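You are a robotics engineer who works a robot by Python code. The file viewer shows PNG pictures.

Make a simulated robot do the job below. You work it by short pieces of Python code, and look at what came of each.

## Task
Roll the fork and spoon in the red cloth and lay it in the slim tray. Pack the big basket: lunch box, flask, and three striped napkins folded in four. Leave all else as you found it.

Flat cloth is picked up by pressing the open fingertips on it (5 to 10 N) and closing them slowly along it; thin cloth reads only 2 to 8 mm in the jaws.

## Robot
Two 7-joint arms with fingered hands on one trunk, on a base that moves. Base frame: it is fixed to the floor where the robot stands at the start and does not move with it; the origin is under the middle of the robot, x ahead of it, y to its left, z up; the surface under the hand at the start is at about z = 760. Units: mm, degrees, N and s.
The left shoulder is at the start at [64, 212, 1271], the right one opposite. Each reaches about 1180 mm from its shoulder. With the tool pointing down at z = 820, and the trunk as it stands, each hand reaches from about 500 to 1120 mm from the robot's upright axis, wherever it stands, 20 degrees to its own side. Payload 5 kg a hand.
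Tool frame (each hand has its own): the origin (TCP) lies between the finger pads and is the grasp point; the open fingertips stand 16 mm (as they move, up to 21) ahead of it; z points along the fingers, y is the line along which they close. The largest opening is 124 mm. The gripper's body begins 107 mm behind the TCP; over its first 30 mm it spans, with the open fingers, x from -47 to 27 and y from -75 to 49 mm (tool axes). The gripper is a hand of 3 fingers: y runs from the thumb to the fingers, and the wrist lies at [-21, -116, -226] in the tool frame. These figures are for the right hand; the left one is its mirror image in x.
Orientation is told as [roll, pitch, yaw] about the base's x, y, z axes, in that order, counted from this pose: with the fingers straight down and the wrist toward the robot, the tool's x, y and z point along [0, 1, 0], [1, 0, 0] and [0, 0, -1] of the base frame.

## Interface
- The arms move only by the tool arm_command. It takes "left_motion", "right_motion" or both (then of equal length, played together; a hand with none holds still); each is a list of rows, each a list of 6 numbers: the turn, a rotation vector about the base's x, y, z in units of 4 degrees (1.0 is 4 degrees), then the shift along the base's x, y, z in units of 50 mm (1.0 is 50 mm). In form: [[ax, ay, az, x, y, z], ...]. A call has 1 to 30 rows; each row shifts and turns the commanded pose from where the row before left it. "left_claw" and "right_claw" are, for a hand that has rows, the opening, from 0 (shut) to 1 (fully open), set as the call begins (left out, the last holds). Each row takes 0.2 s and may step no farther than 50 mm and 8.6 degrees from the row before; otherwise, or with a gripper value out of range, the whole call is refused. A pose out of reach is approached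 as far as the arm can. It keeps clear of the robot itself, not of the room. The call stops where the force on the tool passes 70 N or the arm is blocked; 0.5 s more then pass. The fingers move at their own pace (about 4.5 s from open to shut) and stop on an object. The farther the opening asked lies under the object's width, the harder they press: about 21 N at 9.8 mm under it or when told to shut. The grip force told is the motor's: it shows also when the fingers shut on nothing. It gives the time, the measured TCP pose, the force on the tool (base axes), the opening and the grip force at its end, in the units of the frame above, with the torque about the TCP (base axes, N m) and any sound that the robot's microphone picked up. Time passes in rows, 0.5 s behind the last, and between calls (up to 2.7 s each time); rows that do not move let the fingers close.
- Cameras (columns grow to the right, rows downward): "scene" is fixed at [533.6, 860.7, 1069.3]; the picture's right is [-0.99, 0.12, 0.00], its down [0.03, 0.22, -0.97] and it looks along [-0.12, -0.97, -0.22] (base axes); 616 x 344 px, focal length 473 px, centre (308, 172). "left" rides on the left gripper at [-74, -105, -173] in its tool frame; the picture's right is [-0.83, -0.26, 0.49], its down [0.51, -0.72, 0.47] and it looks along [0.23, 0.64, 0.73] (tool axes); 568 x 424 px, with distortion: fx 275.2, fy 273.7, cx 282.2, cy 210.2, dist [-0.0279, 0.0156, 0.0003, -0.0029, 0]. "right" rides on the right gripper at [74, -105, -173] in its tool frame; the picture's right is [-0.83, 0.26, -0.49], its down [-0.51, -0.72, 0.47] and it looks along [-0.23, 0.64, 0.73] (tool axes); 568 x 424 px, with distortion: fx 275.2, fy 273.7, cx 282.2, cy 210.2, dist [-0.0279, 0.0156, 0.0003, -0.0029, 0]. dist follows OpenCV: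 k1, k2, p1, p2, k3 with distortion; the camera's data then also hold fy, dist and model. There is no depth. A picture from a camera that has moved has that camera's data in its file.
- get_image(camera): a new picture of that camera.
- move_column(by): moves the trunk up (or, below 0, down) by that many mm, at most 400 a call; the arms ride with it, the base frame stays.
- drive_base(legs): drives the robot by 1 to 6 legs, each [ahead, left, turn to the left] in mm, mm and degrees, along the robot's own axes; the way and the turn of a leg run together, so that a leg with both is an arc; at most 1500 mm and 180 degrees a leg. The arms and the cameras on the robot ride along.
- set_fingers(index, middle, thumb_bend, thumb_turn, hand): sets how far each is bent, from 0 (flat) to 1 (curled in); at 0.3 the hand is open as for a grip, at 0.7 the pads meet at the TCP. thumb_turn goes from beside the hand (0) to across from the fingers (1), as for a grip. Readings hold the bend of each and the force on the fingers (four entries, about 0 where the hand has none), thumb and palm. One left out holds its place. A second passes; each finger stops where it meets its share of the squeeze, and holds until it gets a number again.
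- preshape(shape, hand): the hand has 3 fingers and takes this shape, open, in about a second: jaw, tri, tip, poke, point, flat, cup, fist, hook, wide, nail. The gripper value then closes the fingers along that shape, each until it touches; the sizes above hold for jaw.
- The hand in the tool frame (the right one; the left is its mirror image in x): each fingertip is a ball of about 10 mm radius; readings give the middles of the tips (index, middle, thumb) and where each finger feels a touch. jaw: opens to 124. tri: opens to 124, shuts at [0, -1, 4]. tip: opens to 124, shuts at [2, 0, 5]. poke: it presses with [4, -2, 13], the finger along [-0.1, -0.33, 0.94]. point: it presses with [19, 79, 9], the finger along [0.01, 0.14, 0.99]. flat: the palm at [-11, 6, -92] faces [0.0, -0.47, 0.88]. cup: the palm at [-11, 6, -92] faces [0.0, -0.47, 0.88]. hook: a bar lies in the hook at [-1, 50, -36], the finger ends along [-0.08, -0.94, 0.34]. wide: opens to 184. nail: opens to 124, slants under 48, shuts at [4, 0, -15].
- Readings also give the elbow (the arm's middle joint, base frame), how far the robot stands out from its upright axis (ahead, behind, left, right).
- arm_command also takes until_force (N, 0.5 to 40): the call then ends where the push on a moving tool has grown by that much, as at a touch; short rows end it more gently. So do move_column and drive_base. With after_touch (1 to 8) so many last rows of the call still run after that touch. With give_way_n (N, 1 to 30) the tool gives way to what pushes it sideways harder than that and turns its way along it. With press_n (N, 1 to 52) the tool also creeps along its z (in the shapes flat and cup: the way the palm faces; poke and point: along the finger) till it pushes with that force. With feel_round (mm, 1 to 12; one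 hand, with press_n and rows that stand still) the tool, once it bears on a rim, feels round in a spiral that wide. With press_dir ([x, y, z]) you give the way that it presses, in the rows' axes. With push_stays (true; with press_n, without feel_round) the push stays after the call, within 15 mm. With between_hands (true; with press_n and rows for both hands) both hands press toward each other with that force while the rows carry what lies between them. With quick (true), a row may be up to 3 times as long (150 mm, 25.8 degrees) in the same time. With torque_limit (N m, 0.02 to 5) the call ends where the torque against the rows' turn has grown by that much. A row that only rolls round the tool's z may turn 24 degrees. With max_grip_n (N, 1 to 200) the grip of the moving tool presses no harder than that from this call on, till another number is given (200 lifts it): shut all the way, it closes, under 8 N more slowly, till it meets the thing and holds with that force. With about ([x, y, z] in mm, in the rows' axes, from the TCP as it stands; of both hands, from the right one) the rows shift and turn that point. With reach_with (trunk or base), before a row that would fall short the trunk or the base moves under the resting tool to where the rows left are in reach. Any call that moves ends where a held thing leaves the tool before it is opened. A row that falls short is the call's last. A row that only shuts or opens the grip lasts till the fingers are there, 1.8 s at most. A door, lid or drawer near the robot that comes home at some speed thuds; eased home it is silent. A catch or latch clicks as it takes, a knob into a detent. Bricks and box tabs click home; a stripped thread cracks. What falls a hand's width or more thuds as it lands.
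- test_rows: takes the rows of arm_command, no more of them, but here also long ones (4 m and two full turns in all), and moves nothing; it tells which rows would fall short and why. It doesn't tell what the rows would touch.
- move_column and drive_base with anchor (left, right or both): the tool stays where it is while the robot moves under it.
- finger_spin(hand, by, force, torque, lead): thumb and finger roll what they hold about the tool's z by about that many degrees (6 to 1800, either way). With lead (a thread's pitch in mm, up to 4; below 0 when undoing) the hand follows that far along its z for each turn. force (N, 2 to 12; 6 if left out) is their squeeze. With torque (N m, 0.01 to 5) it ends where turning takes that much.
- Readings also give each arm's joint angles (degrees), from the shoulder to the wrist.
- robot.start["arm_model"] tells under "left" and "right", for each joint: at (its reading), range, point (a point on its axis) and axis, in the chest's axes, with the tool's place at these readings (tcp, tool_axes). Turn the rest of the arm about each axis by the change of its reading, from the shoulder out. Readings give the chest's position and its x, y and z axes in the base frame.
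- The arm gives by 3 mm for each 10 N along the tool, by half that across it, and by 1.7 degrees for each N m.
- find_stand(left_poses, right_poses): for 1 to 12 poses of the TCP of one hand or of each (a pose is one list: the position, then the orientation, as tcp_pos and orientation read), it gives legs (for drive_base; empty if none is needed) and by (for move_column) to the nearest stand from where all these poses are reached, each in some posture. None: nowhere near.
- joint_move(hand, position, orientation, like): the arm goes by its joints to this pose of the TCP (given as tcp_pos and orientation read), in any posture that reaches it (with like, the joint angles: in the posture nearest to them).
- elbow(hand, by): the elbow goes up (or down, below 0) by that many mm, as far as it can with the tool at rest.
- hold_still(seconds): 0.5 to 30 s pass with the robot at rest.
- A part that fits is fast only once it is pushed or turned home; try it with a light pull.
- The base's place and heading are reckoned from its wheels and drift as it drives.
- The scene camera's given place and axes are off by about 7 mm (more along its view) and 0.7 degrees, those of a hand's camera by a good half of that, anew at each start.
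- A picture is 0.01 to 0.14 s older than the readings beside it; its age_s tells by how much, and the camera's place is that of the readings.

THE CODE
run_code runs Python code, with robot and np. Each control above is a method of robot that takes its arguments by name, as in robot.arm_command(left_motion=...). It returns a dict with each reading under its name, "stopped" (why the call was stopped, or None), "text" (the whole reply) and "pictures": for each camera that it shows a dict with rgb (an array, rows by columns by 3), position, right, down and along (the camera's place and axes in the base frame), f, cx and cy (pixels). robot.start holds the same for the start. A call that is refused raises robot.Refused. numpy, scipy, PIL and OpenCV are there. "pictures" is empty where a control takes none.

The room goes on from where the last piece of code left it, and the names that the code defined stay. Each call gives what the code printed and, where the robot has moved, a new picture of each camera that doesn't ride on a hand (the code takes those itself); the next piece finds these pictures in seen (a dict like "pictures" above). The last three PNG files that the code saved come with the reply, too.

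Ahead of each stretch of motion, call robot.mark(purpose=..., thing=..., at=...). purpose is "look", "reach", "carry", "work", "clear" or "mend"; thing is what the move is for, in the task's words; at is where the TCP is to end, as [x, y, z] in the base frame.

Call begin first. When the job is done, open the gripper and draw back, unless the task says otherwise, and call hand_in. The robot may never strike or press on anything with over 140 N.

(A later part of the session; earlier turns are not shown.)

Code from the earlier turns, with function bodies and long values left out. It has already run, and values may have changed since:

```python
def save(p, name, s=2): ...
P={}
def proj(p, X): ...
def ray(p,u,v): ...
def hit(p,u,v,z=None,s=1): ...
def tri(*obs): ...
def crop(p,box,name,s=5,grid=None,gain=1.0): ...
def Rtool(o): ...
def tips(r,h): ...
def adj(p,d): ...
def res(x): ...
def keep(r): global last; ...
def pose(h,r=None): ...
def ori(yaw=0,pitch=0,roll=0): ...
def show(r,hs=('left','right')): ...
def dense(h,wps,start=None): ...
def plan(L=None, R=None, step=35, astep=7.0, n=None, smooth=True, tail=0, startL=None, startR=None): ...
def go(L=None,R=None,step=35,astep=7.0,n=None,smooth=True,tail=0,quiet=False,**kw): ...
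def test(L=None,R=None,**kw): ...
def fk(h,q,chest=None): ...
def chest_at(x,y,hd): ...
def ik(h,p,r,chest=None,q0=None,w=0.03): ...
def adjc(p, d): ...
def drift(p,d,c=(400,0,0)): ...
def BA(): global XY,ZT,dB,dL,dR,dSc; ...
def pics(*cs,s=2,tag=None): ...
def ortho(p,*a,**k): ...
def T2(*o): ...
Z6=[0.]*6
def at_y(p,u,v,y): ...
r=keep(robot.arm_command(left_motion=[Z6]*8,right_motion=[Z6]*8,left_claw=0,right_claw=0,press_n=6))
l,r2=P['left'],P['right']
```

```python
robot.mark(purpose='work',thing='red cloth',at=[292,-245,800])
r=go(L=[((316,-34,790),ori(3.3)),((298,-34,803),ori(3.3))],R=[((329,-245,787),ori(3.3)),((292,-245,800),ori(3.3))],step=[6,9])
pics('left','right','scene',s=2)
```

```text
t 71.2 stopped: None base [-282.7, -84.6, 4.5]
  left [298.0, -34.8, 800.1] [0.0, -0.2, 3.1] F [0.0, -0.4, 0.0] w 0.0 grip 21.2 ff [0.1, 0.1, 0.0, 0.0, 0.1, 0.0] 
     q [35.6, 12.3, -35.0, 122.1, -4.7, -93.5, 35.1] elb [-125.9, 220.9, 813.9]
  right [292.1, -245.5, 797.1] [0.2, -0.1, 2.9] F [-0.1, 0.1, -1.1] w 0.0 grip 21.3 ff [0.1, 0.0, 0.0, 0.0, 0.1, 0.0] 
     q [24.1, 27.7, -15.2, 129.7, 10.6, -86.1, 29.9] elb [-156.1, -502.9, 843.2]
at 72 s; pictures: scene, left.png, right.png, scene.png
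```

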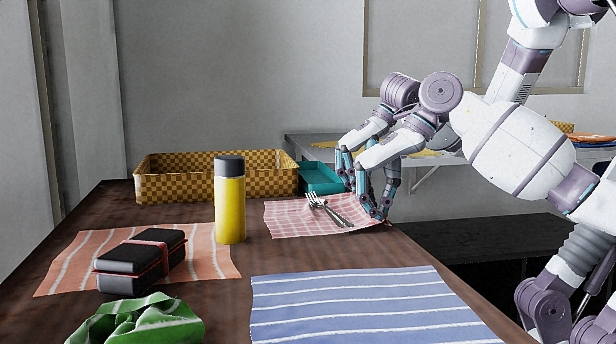

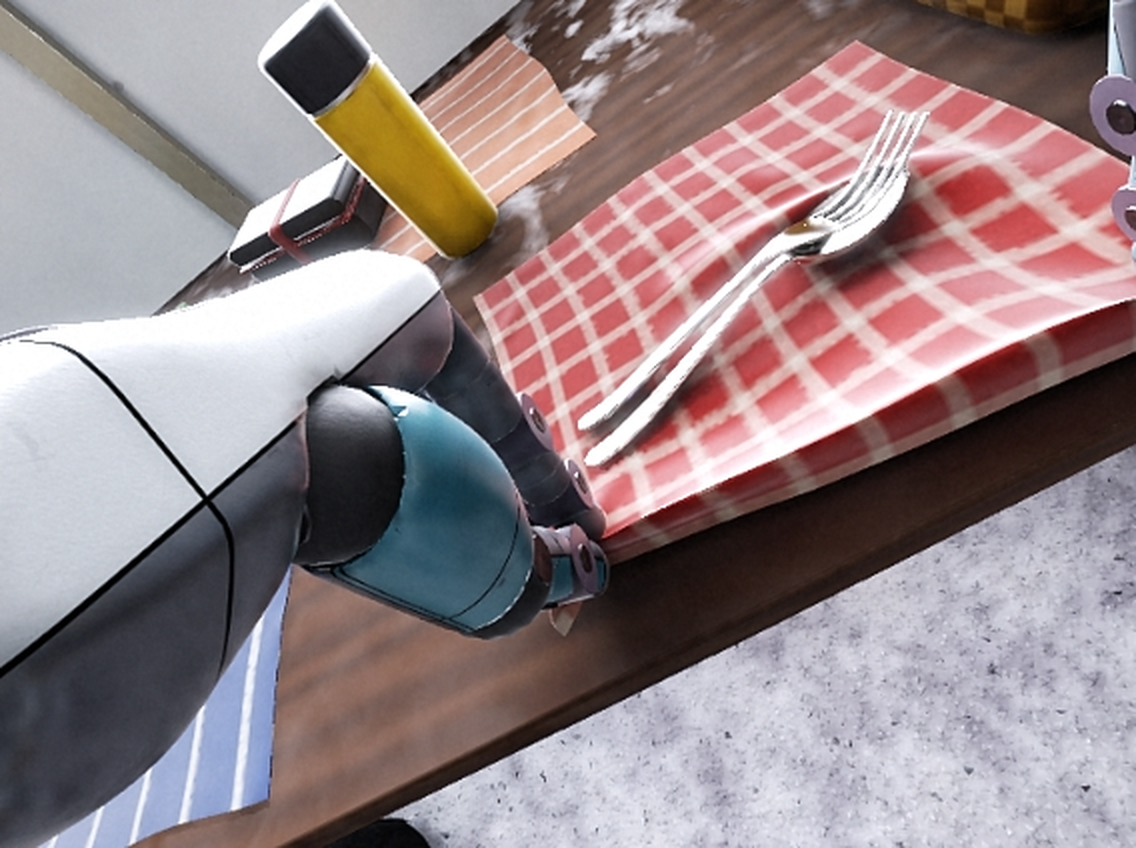

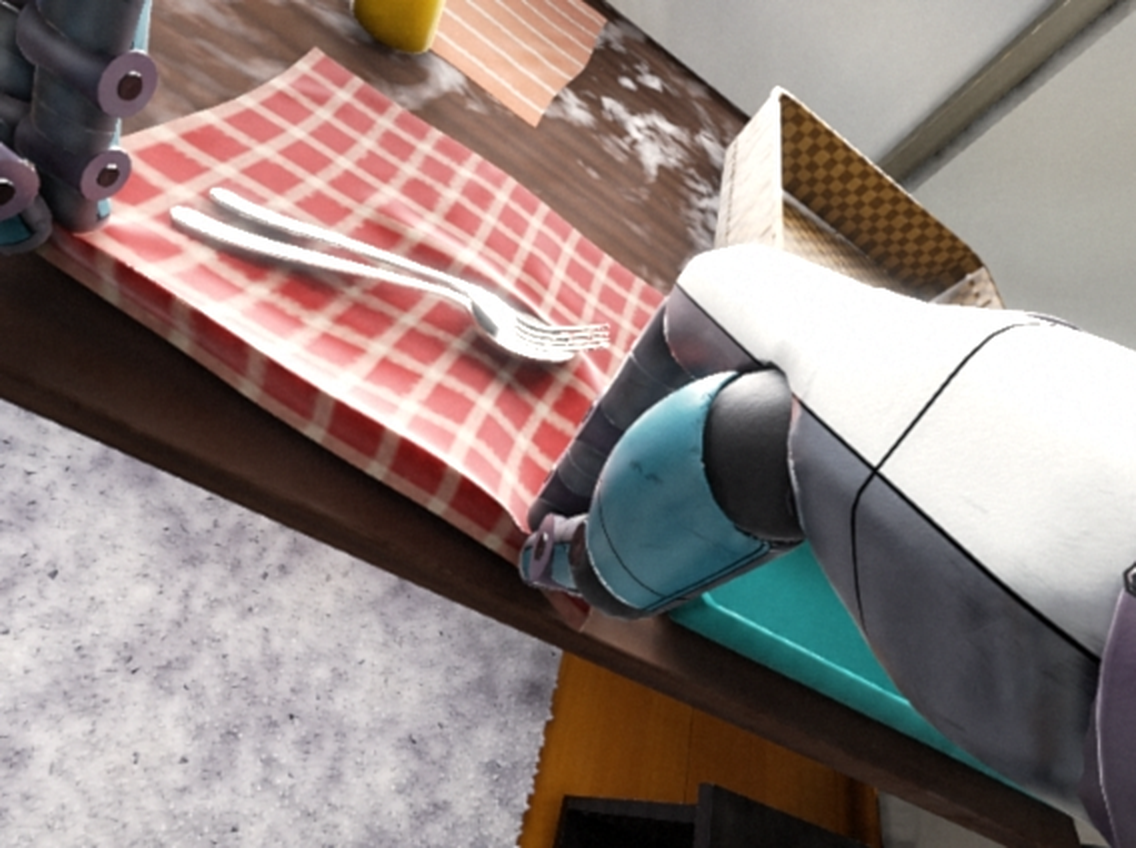

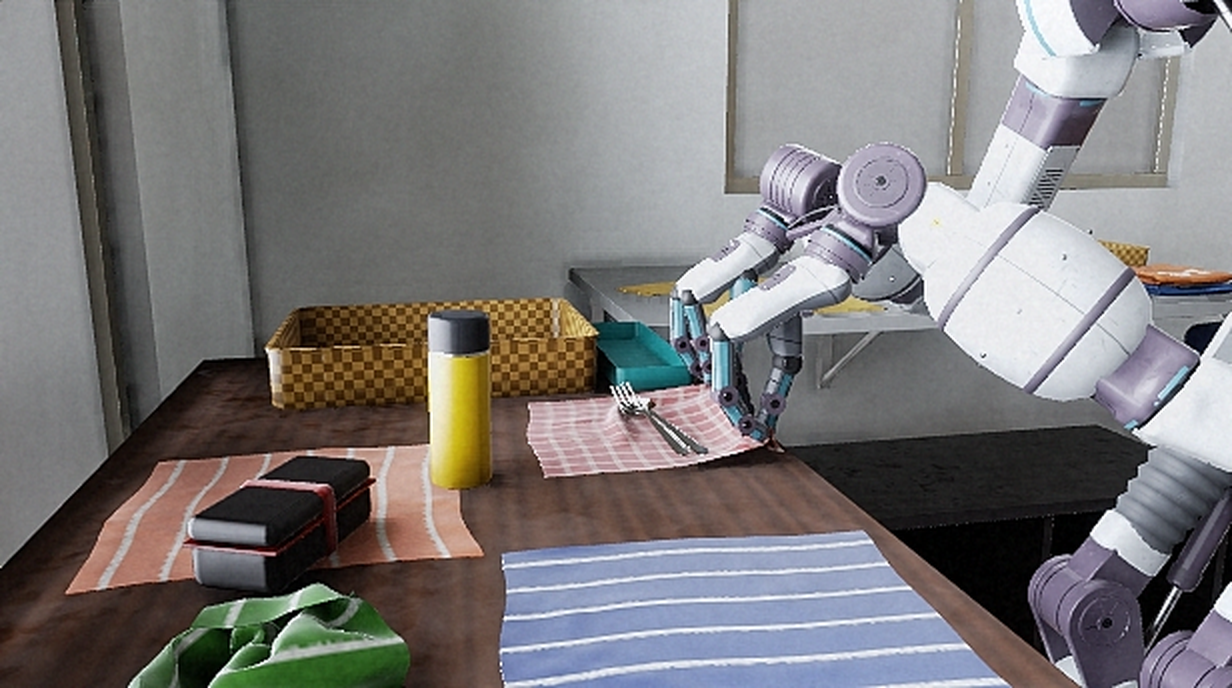

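```python
ortho(P['left'],xr=(230,620),yr=(-330,50),z=763,sc=2.5,grid=20,name='a.png')
l,r2=P['left'],P['right']
print('tine near',T2((l,928,114),(r2,610,345)),'tine far',T2((l,890,112),(r2,608,325)),'spoon tip',T2((l,908,176),(r2,575,354)),'spoon end',T2((l,587,463),(r2,171,211)),'fork end',T2((l,580,428),(r2,210,192)))
```

```text
tine near (array([ 392.1, -230.6,  802.3]), array([0.2, 0.2])) tine far (array([ 412. , -227.1,  796.5]), array([0.1, 0.1])) spoon tip (array([ 388.5, -219.6,  784.8]), array([2.3, 2.3])) spoon end (array([343.3, -42.9, 767.2]), array([0.9, 0.9])) fork end (array([362.5, -45.1, 769. ]), array([0.8, 0.8]))
at 72 s; pictures: a.png
```

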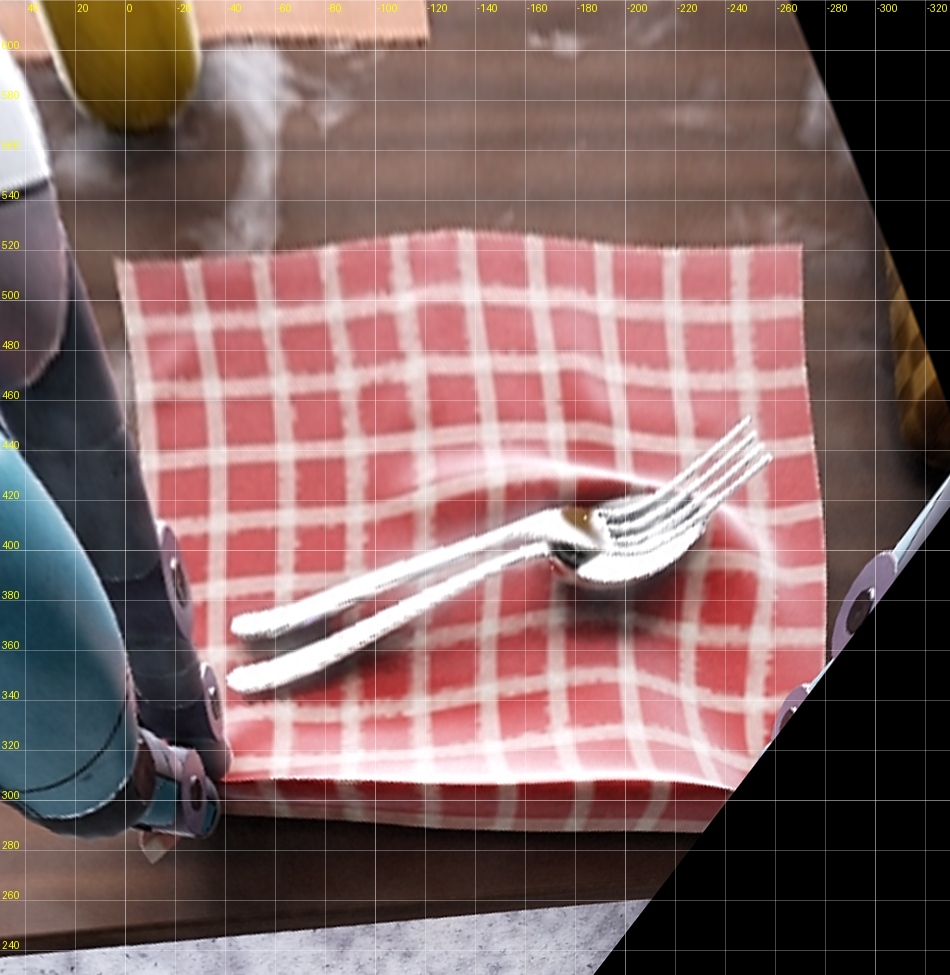

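```python
o=ori(2)
robot.mark(purpose='work',thing='red cloth',at=[432,-245,816])
r=go(L=[((318,-34,822),o),((352,-33,829),o),((388,-32,815),o),((413,-31,792),o)],
     R=[((320,-245,833),o),((365,-245,848),o),((405,-244,838),o),((432,-243,818),o)],step=16)
pics('left','right','scene',s=2)
```

```text
t 74.8 stopped: None base [-282.6, -84.6, 4.5]
  left [414.1, -30.8, 791.8] [0.0, 0.3, 2.3] F [0.3, -1.6, 0.2] w 0.0 grip 21.0 ff [0.0, 0.0, 0.1, 0.0, 0.0, 0.0] 
     q [47.1, 11.3, -34.7, 106.0, 2.2, -87.4, 34.3] elb [-36.0, 220.0, 846.2]
  right [432.0, -242.1, 817.9] [-0.3, 0.3, 2.4] F [-0.9, 1.5, 0.0] w 0.0 grip 20.7 ff [0.0, 0.1, 0.0, 0.1, 0.0, 0.1] 
     q [40.9, 23.8, -16.8, 112.6, 13.9, -86.2, 25.2] elb [-32.9, -462.1, 857.0]
at 76 s; pictures: scene, left.png, right.png, scene.png
```

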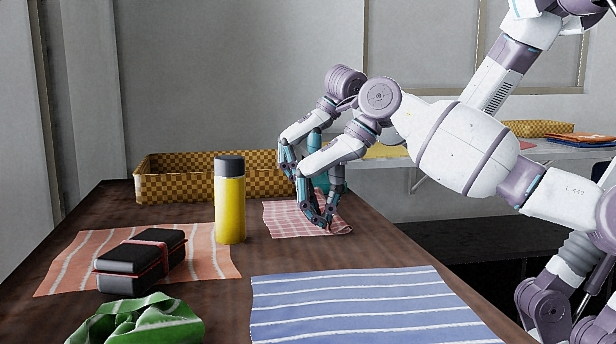

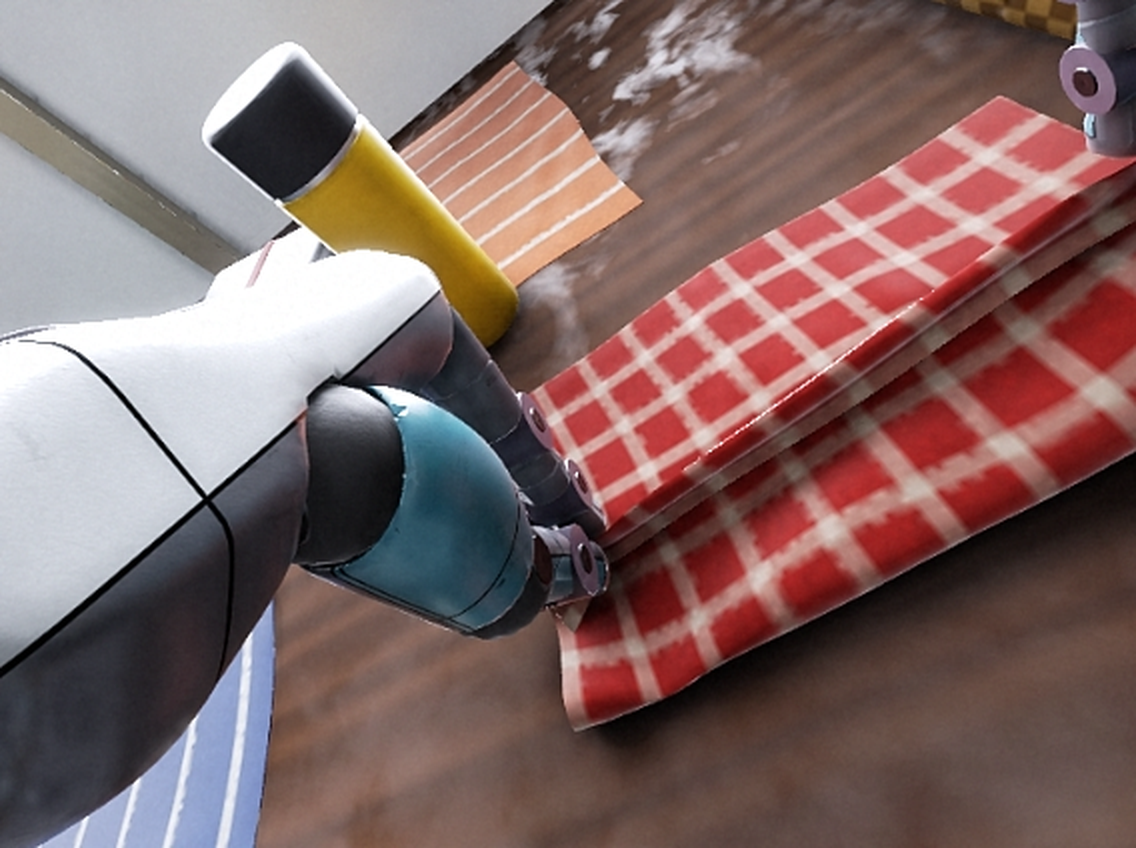

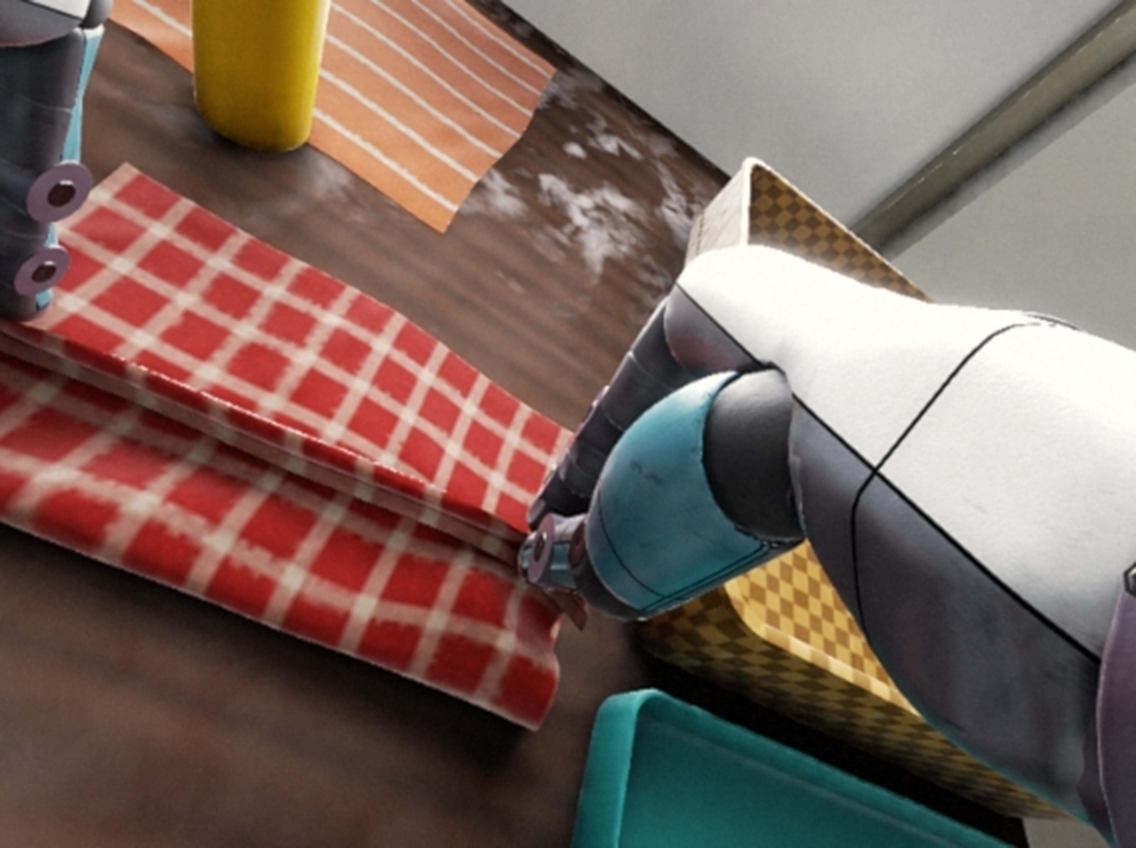

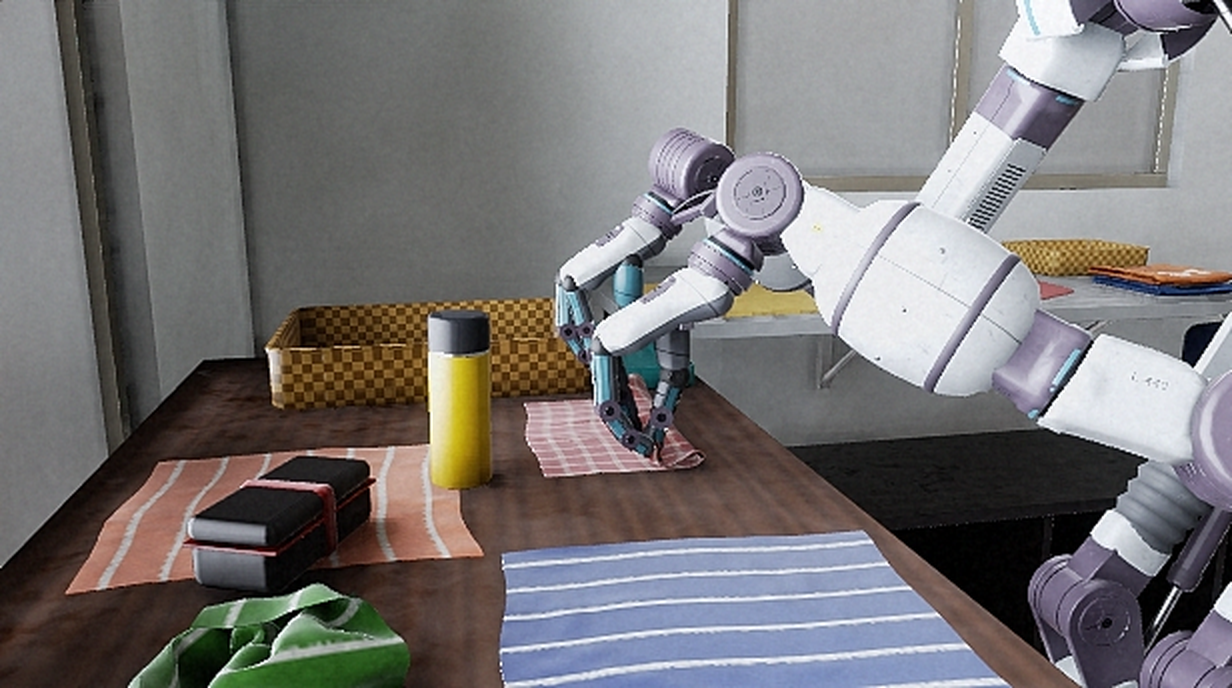

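```python
robot.mark(purpose='clear',thing='red cloth',at=[492,-243,812])
r=go(L=[((416,-31,792),o),((450,-30,795),o),((485,-29,802),o)],R=[((434,-242,818),o),((465,-242,816),o),((492,-242,812),o)],step=[0.6,11,14],left_claw=0.23,right_claw=0.23)
pics('left','right','scene',s=2)
```

```text
t 78.1 stopped: None base [-282.6, -84.6, 4.5]
  left [483.8, -29.3, 801.7] [0.0, -0.1, 1.7] F [-0.4, -0.2, -0.2] w 28.3 grip 0.1 ff [0.0, 0.0, 0.0, 0.1, 0.0, 0.2] 
     q [55.2, 11.3, -36.7, 96.2, 6.7, -83.4, 35.0] elb [21.9, 224.1, 880.2]
  right [491.3, -242.5, 811.1] [0.2, -0.1, 1.9] F [-0.7, 0.1, -0.2] w 27.0 grip 0.0 ff [0.1, 0.1, 0.0, 0.0, 0.1, 0.1] 
     q [46.3, 21.9, -17.4, 103.3, 14.2, -82.4, 23.5] elb [6.2, -444.8, 867.9]
at 78 s; pictures: scene, left.png, right.png, scene.png
```

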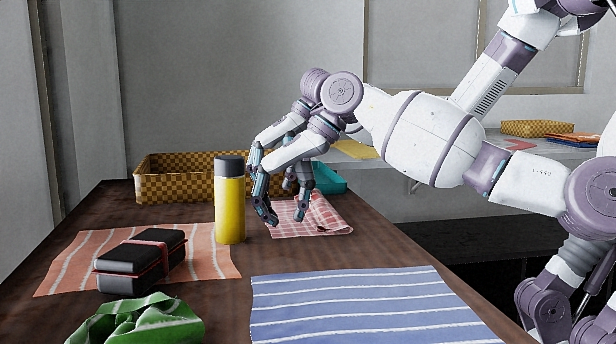

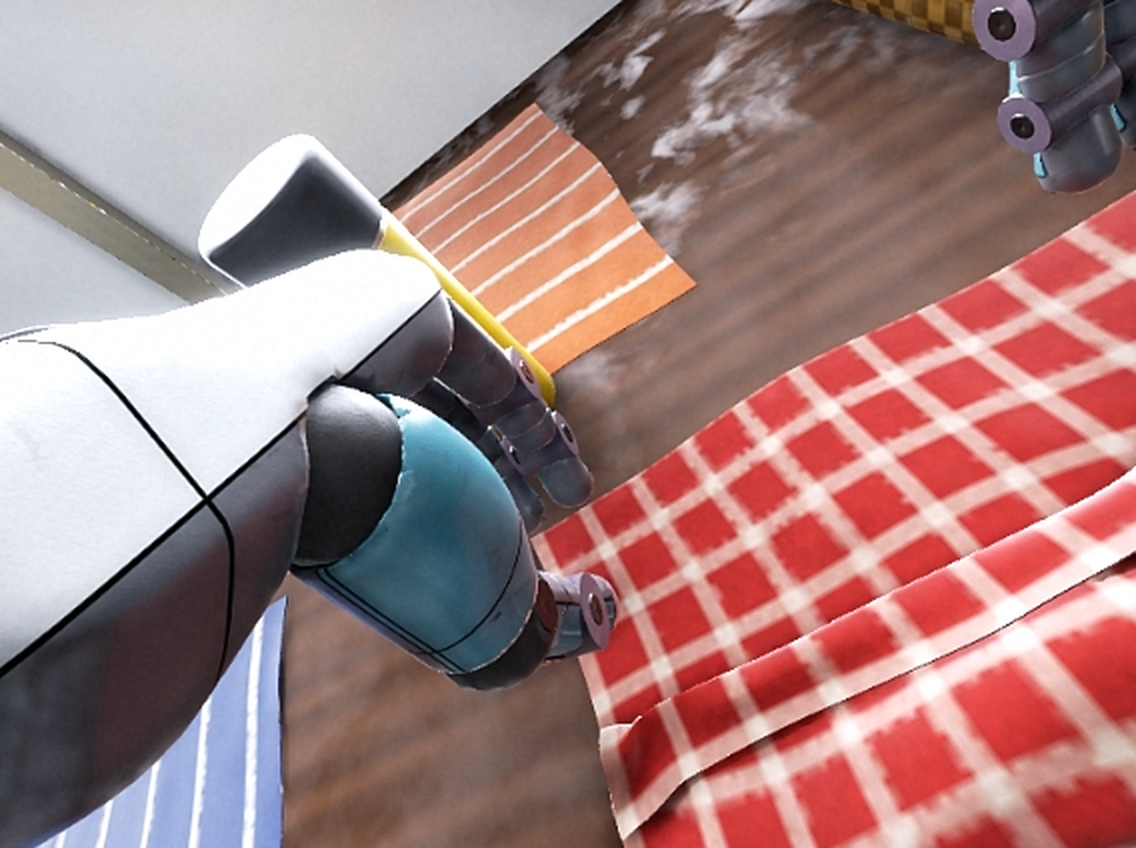

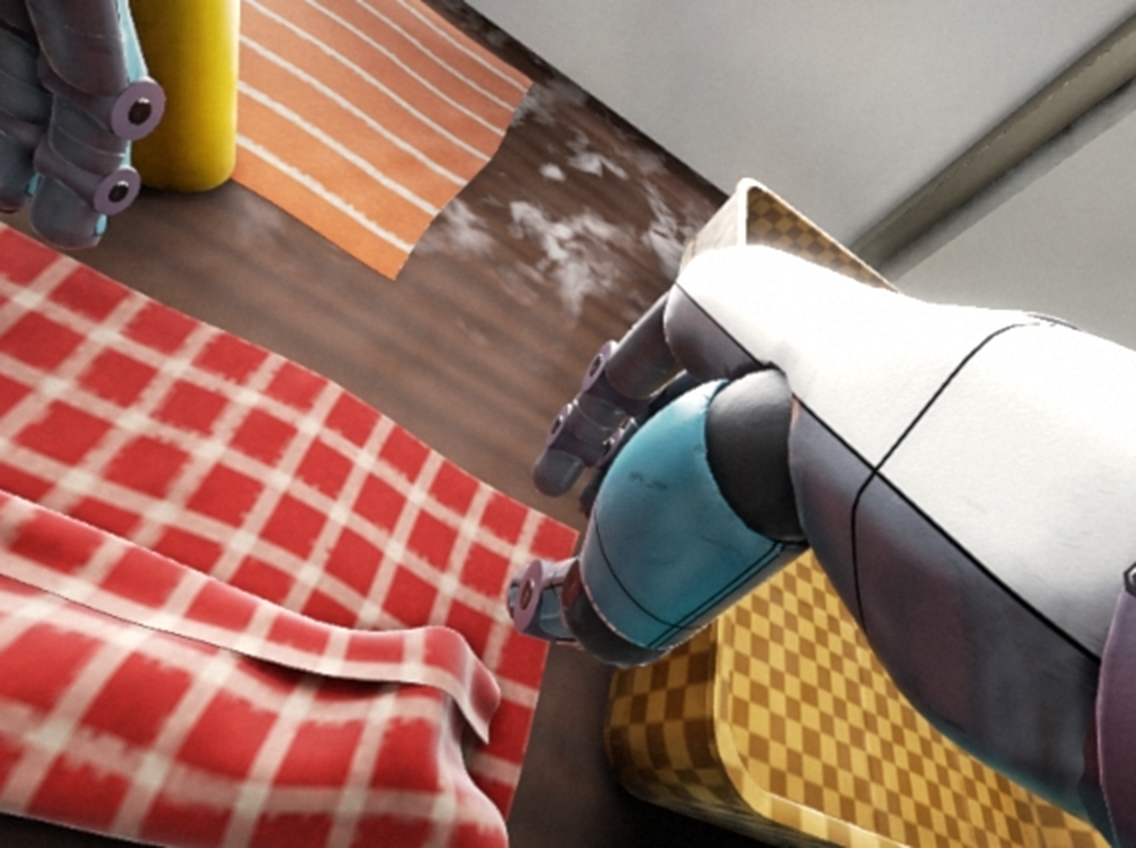

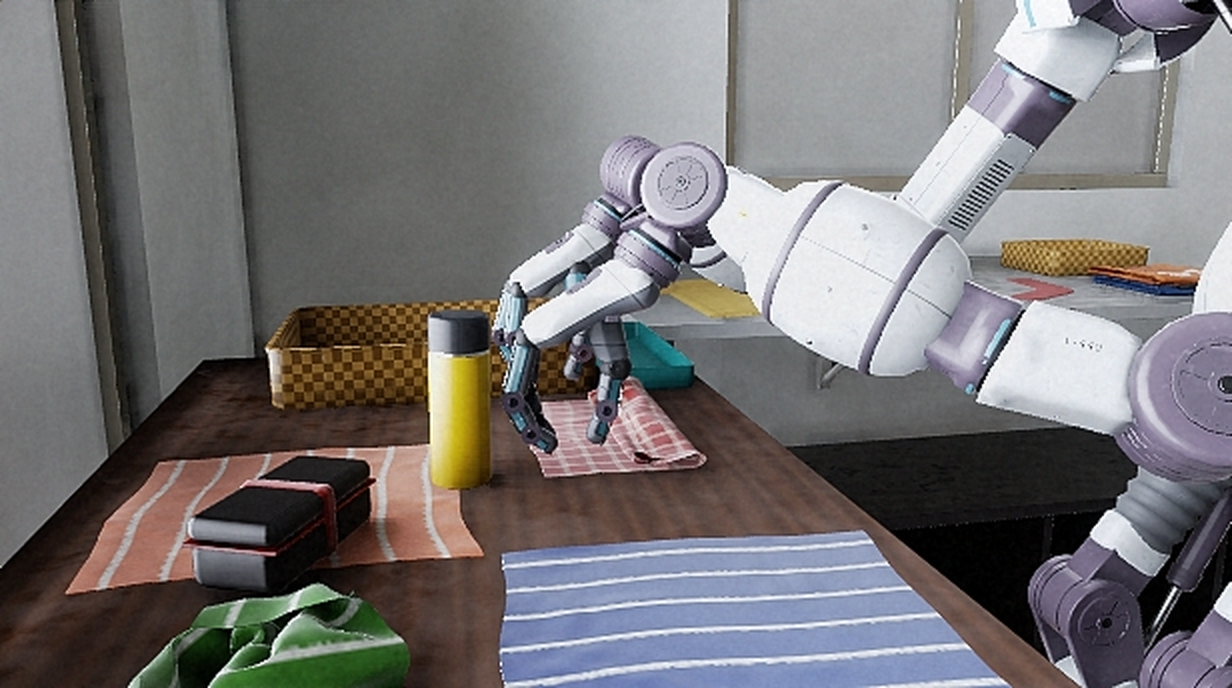

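```python
ortho(P['left'],xr=(330,620),yr=(-300,50),z=763,sc=2.5,grid=20,name='a.png')
ortho(P['right'],xr=(330,620),yr=(-300,50),z=763,sc=2.5,grid=20,name='b.png')
crop(P['scene'],(230,150,370,250),'c.png',9,10,1.3)
```

```text
at 78 s; pictures: a.png, b.png, c.png
```

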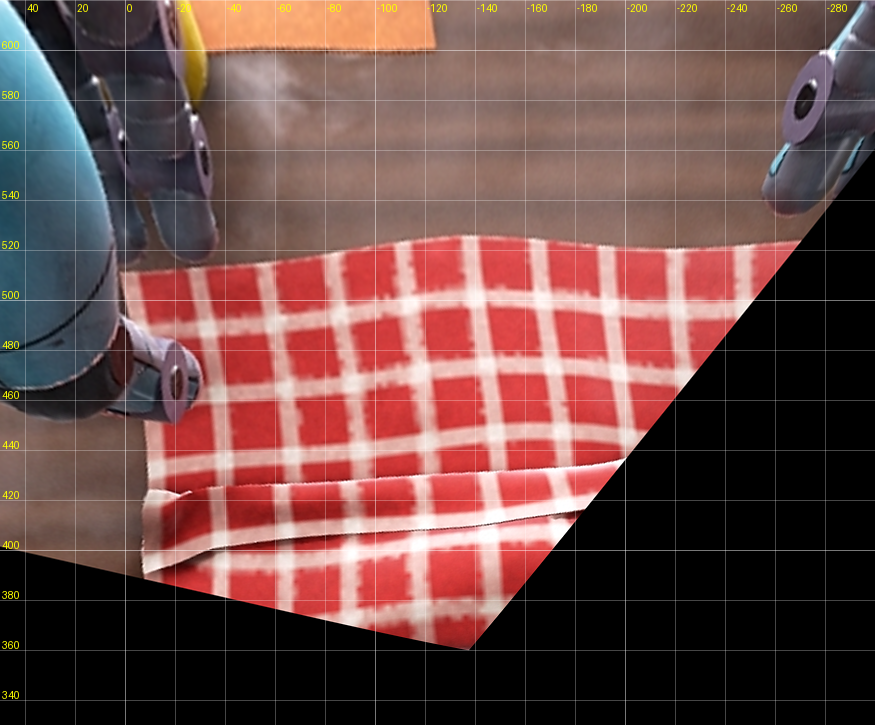

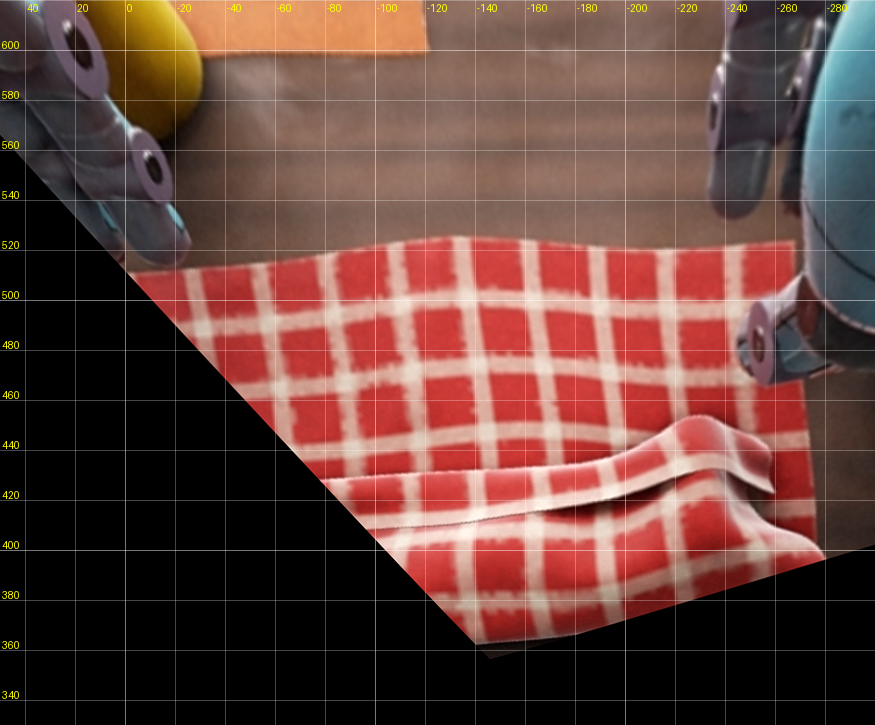

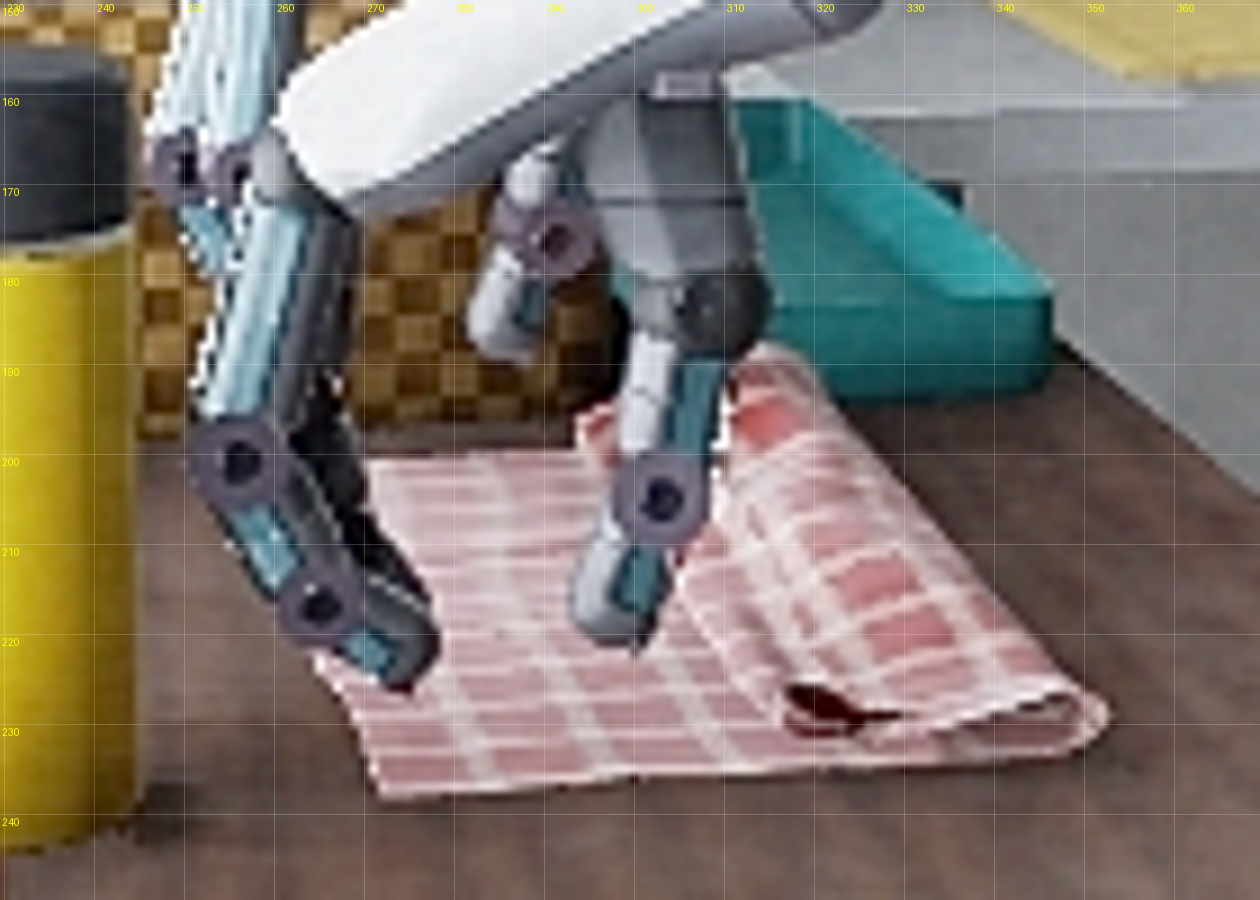

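```python
robot.mark(purpose='reach',thing='red cloth',at=[494,-241,777])
r=go(L=[((486.5,-36,781.5),o)],R=[((494.5,-241,778.5),o)],n=4,quiet=True)
r=keep(robot.arm_command(left_motion=[Z6]*2,right_motion=[Z6]*2,press_n=6)); show(r)
r=keep(robot.arm_command(left_motion=[Z6]*6,right_motion=[Z6]*6,left_claw=0,right_claw=0,press_n=6)); show(r)
print(r['left_fingertips'],r['right_fingertips'])
pics('left','right','scene',s=2)
```

```text
t 80.4 stopped: None base [-282.7, -84.6, 4.5]
  left [486.8, -35.5, 780.5] [0.0, -0.3, 2.2] F [-0.5, 0.6, 7.2] w 28.9 grip 0.1 ff [0.5, 0.1, 0.0, 0.1, 4.5, 0.0] 
     q [56.5, 12.9, -40.9, 93.7, 7.5, -80.6, 39.1] elb [26.9, 236.0, 887.2]
  right [494.5, -241.2, 777.4] [-0.3, 0.0, 1.9] F [-0.8, -0.6, 5.0] w 27.3 grip 0.1 ff [0.1, 0.0, 0.0, 0.0, 3.6, 0.0] 
     q [45.1, 21.3, -18.2, 100.2, 12.8, -78.6, 23.3] elb [-2.0, -439.9, 863.1]
t 83.6 stopped: None base [-282.7, -84.6, 4.5]
  left [486.3, -36.0, 781.1] [0.0, -0.3, 2.2] F [-0.2, -1.1, 6.0] w 0.0 grip 20.9 ff [0.1, 0.0, 0.1, 0.0, 0.0, 0.1] 
     q [56.5, 12.9, -40.8, 93.8, 7.6, -80.7, 39.1] elb [27.0, 235.0, 886.9]
  right [494.1, -240.3, 776.4] [-0.3, -0.2, 1.9] F [-0.3, 1.1, 5.5] w 0.0 grip 21.0 ff [0.0, 0.0, 0.1, 0.0, 0.1, 0.0] 
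     q [44.9, 21.3, -18.2, 100.3, 12.5, -78.4, 23.4] elb [-3.0, -440.1, 862.1]
[[-9.6, 0.4, 4.0], [16.3, 1.4, 4.8], [0.7, -8.9, 4.8]] [[10.9, 1.2, 4.1], [-15.0, 1.9, 3.8], [-1.7, -0.7, 1.8]]
at 85 s; pictures: scene, left.png, right.png, scene.png
```

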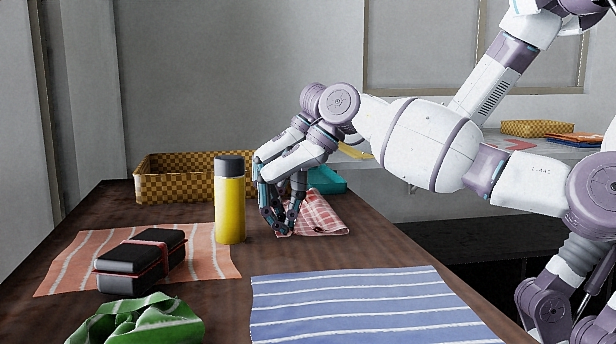

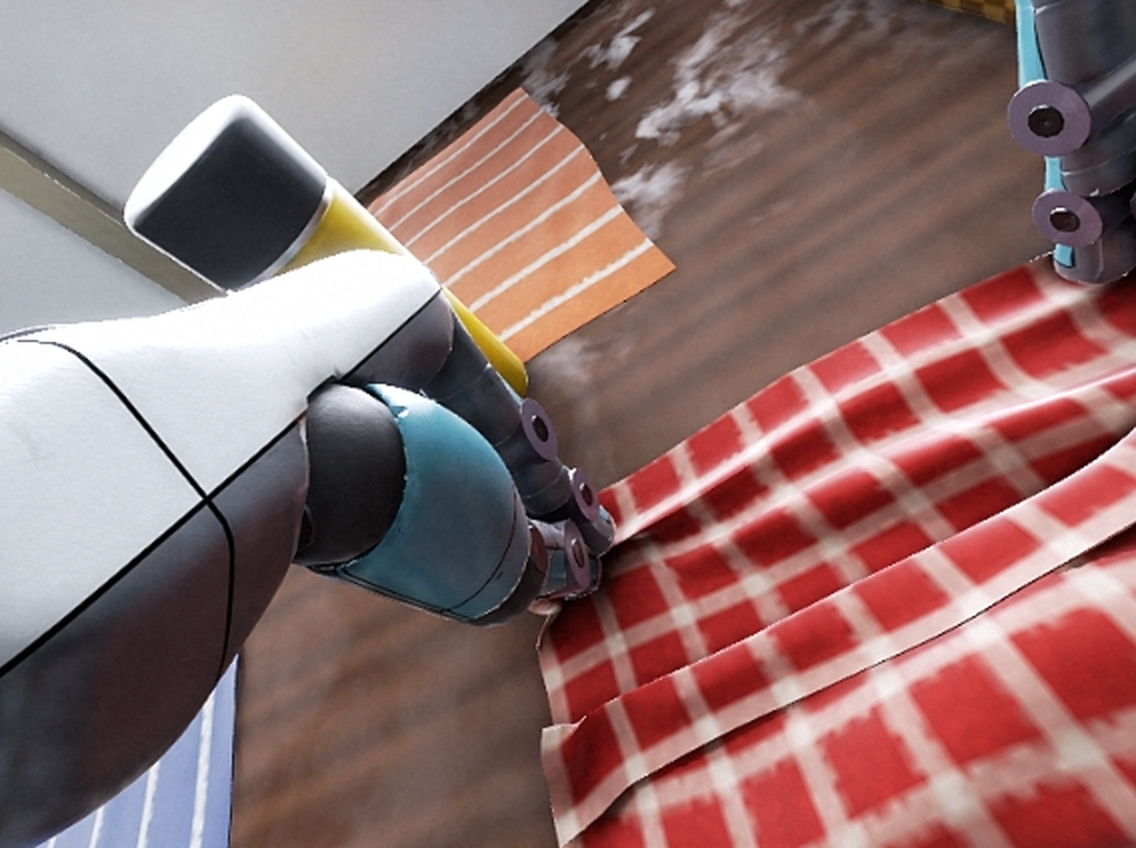

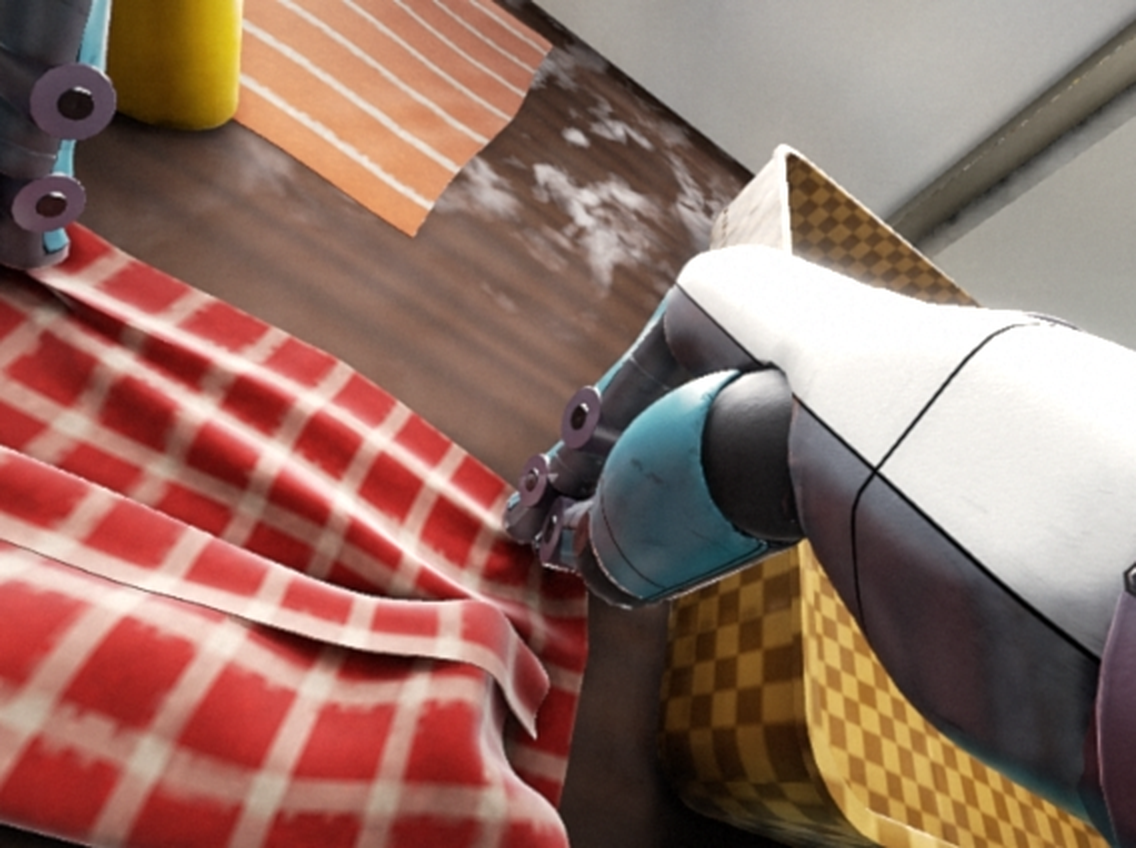

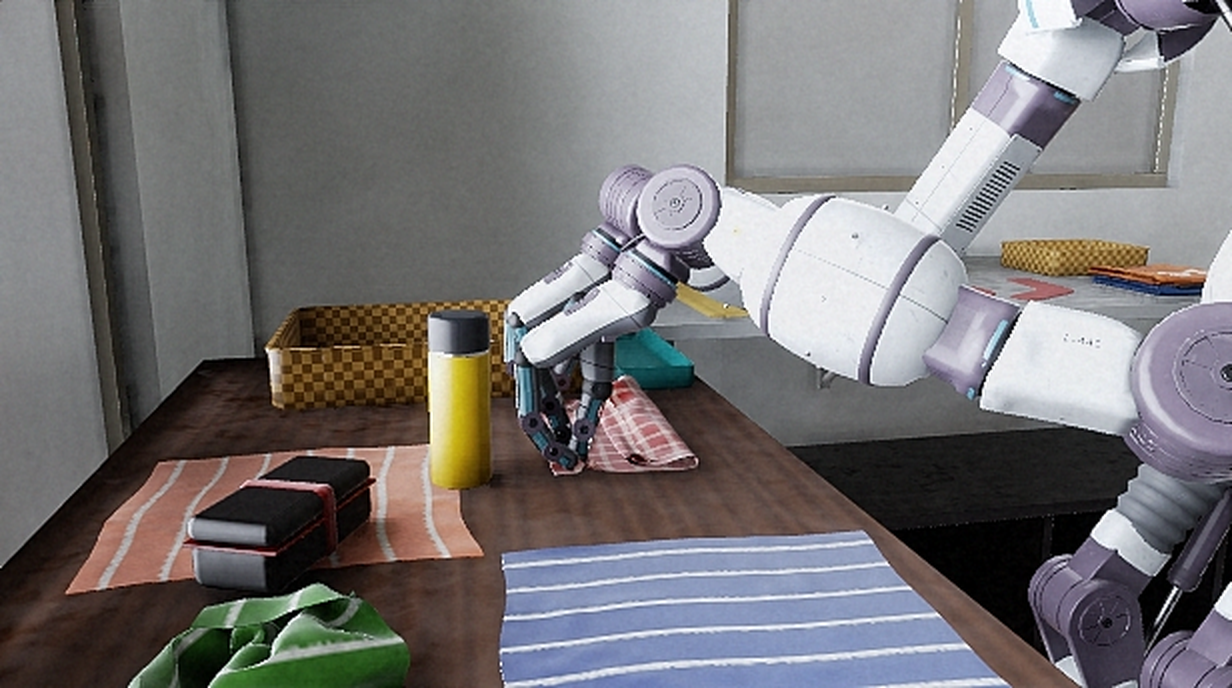

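```python
robot.mark(purpose='work',thing='red cloth',at=[345,-241,815])
r=go(L=[((479,-36,812),o)],R=[((488,-240,808),o)],step=9)
pics('left','right','scene',s=2)
```

```text
t 85.9 stopped: None base [-282.7, -84.6, 4.5]
  left [479.2, -35.1, 808.3] [0.1, 0.2, 2.2] F [-0.4, -0.3, -0.2] w 0.0 grip 21.1 ff [0.0, 0.0, 0.0, 0.1, 0.1, 0.0] 
     q [57.2, 13.1, -40.1, 96.8, 8.4, -84.6, 38.6] elb [32.3, 236.9, 890.0]
  right [488.6, -240.3, 804.6] [0.2, 0.2, 1.9] F [-0.2, -0.4, -0.7] w 0.0 grip 9.7 ff [0.0, 0.1, 0.0, 0.0, 0.1, 0.0] 
     q [45.8, 21.6, -17.4, 103.1, 13.9, -82.1, 23.5] elb [2.8, -441.9, 866.0]
at 87 s; pictures: scene, left.png, right.png, scene.png
```

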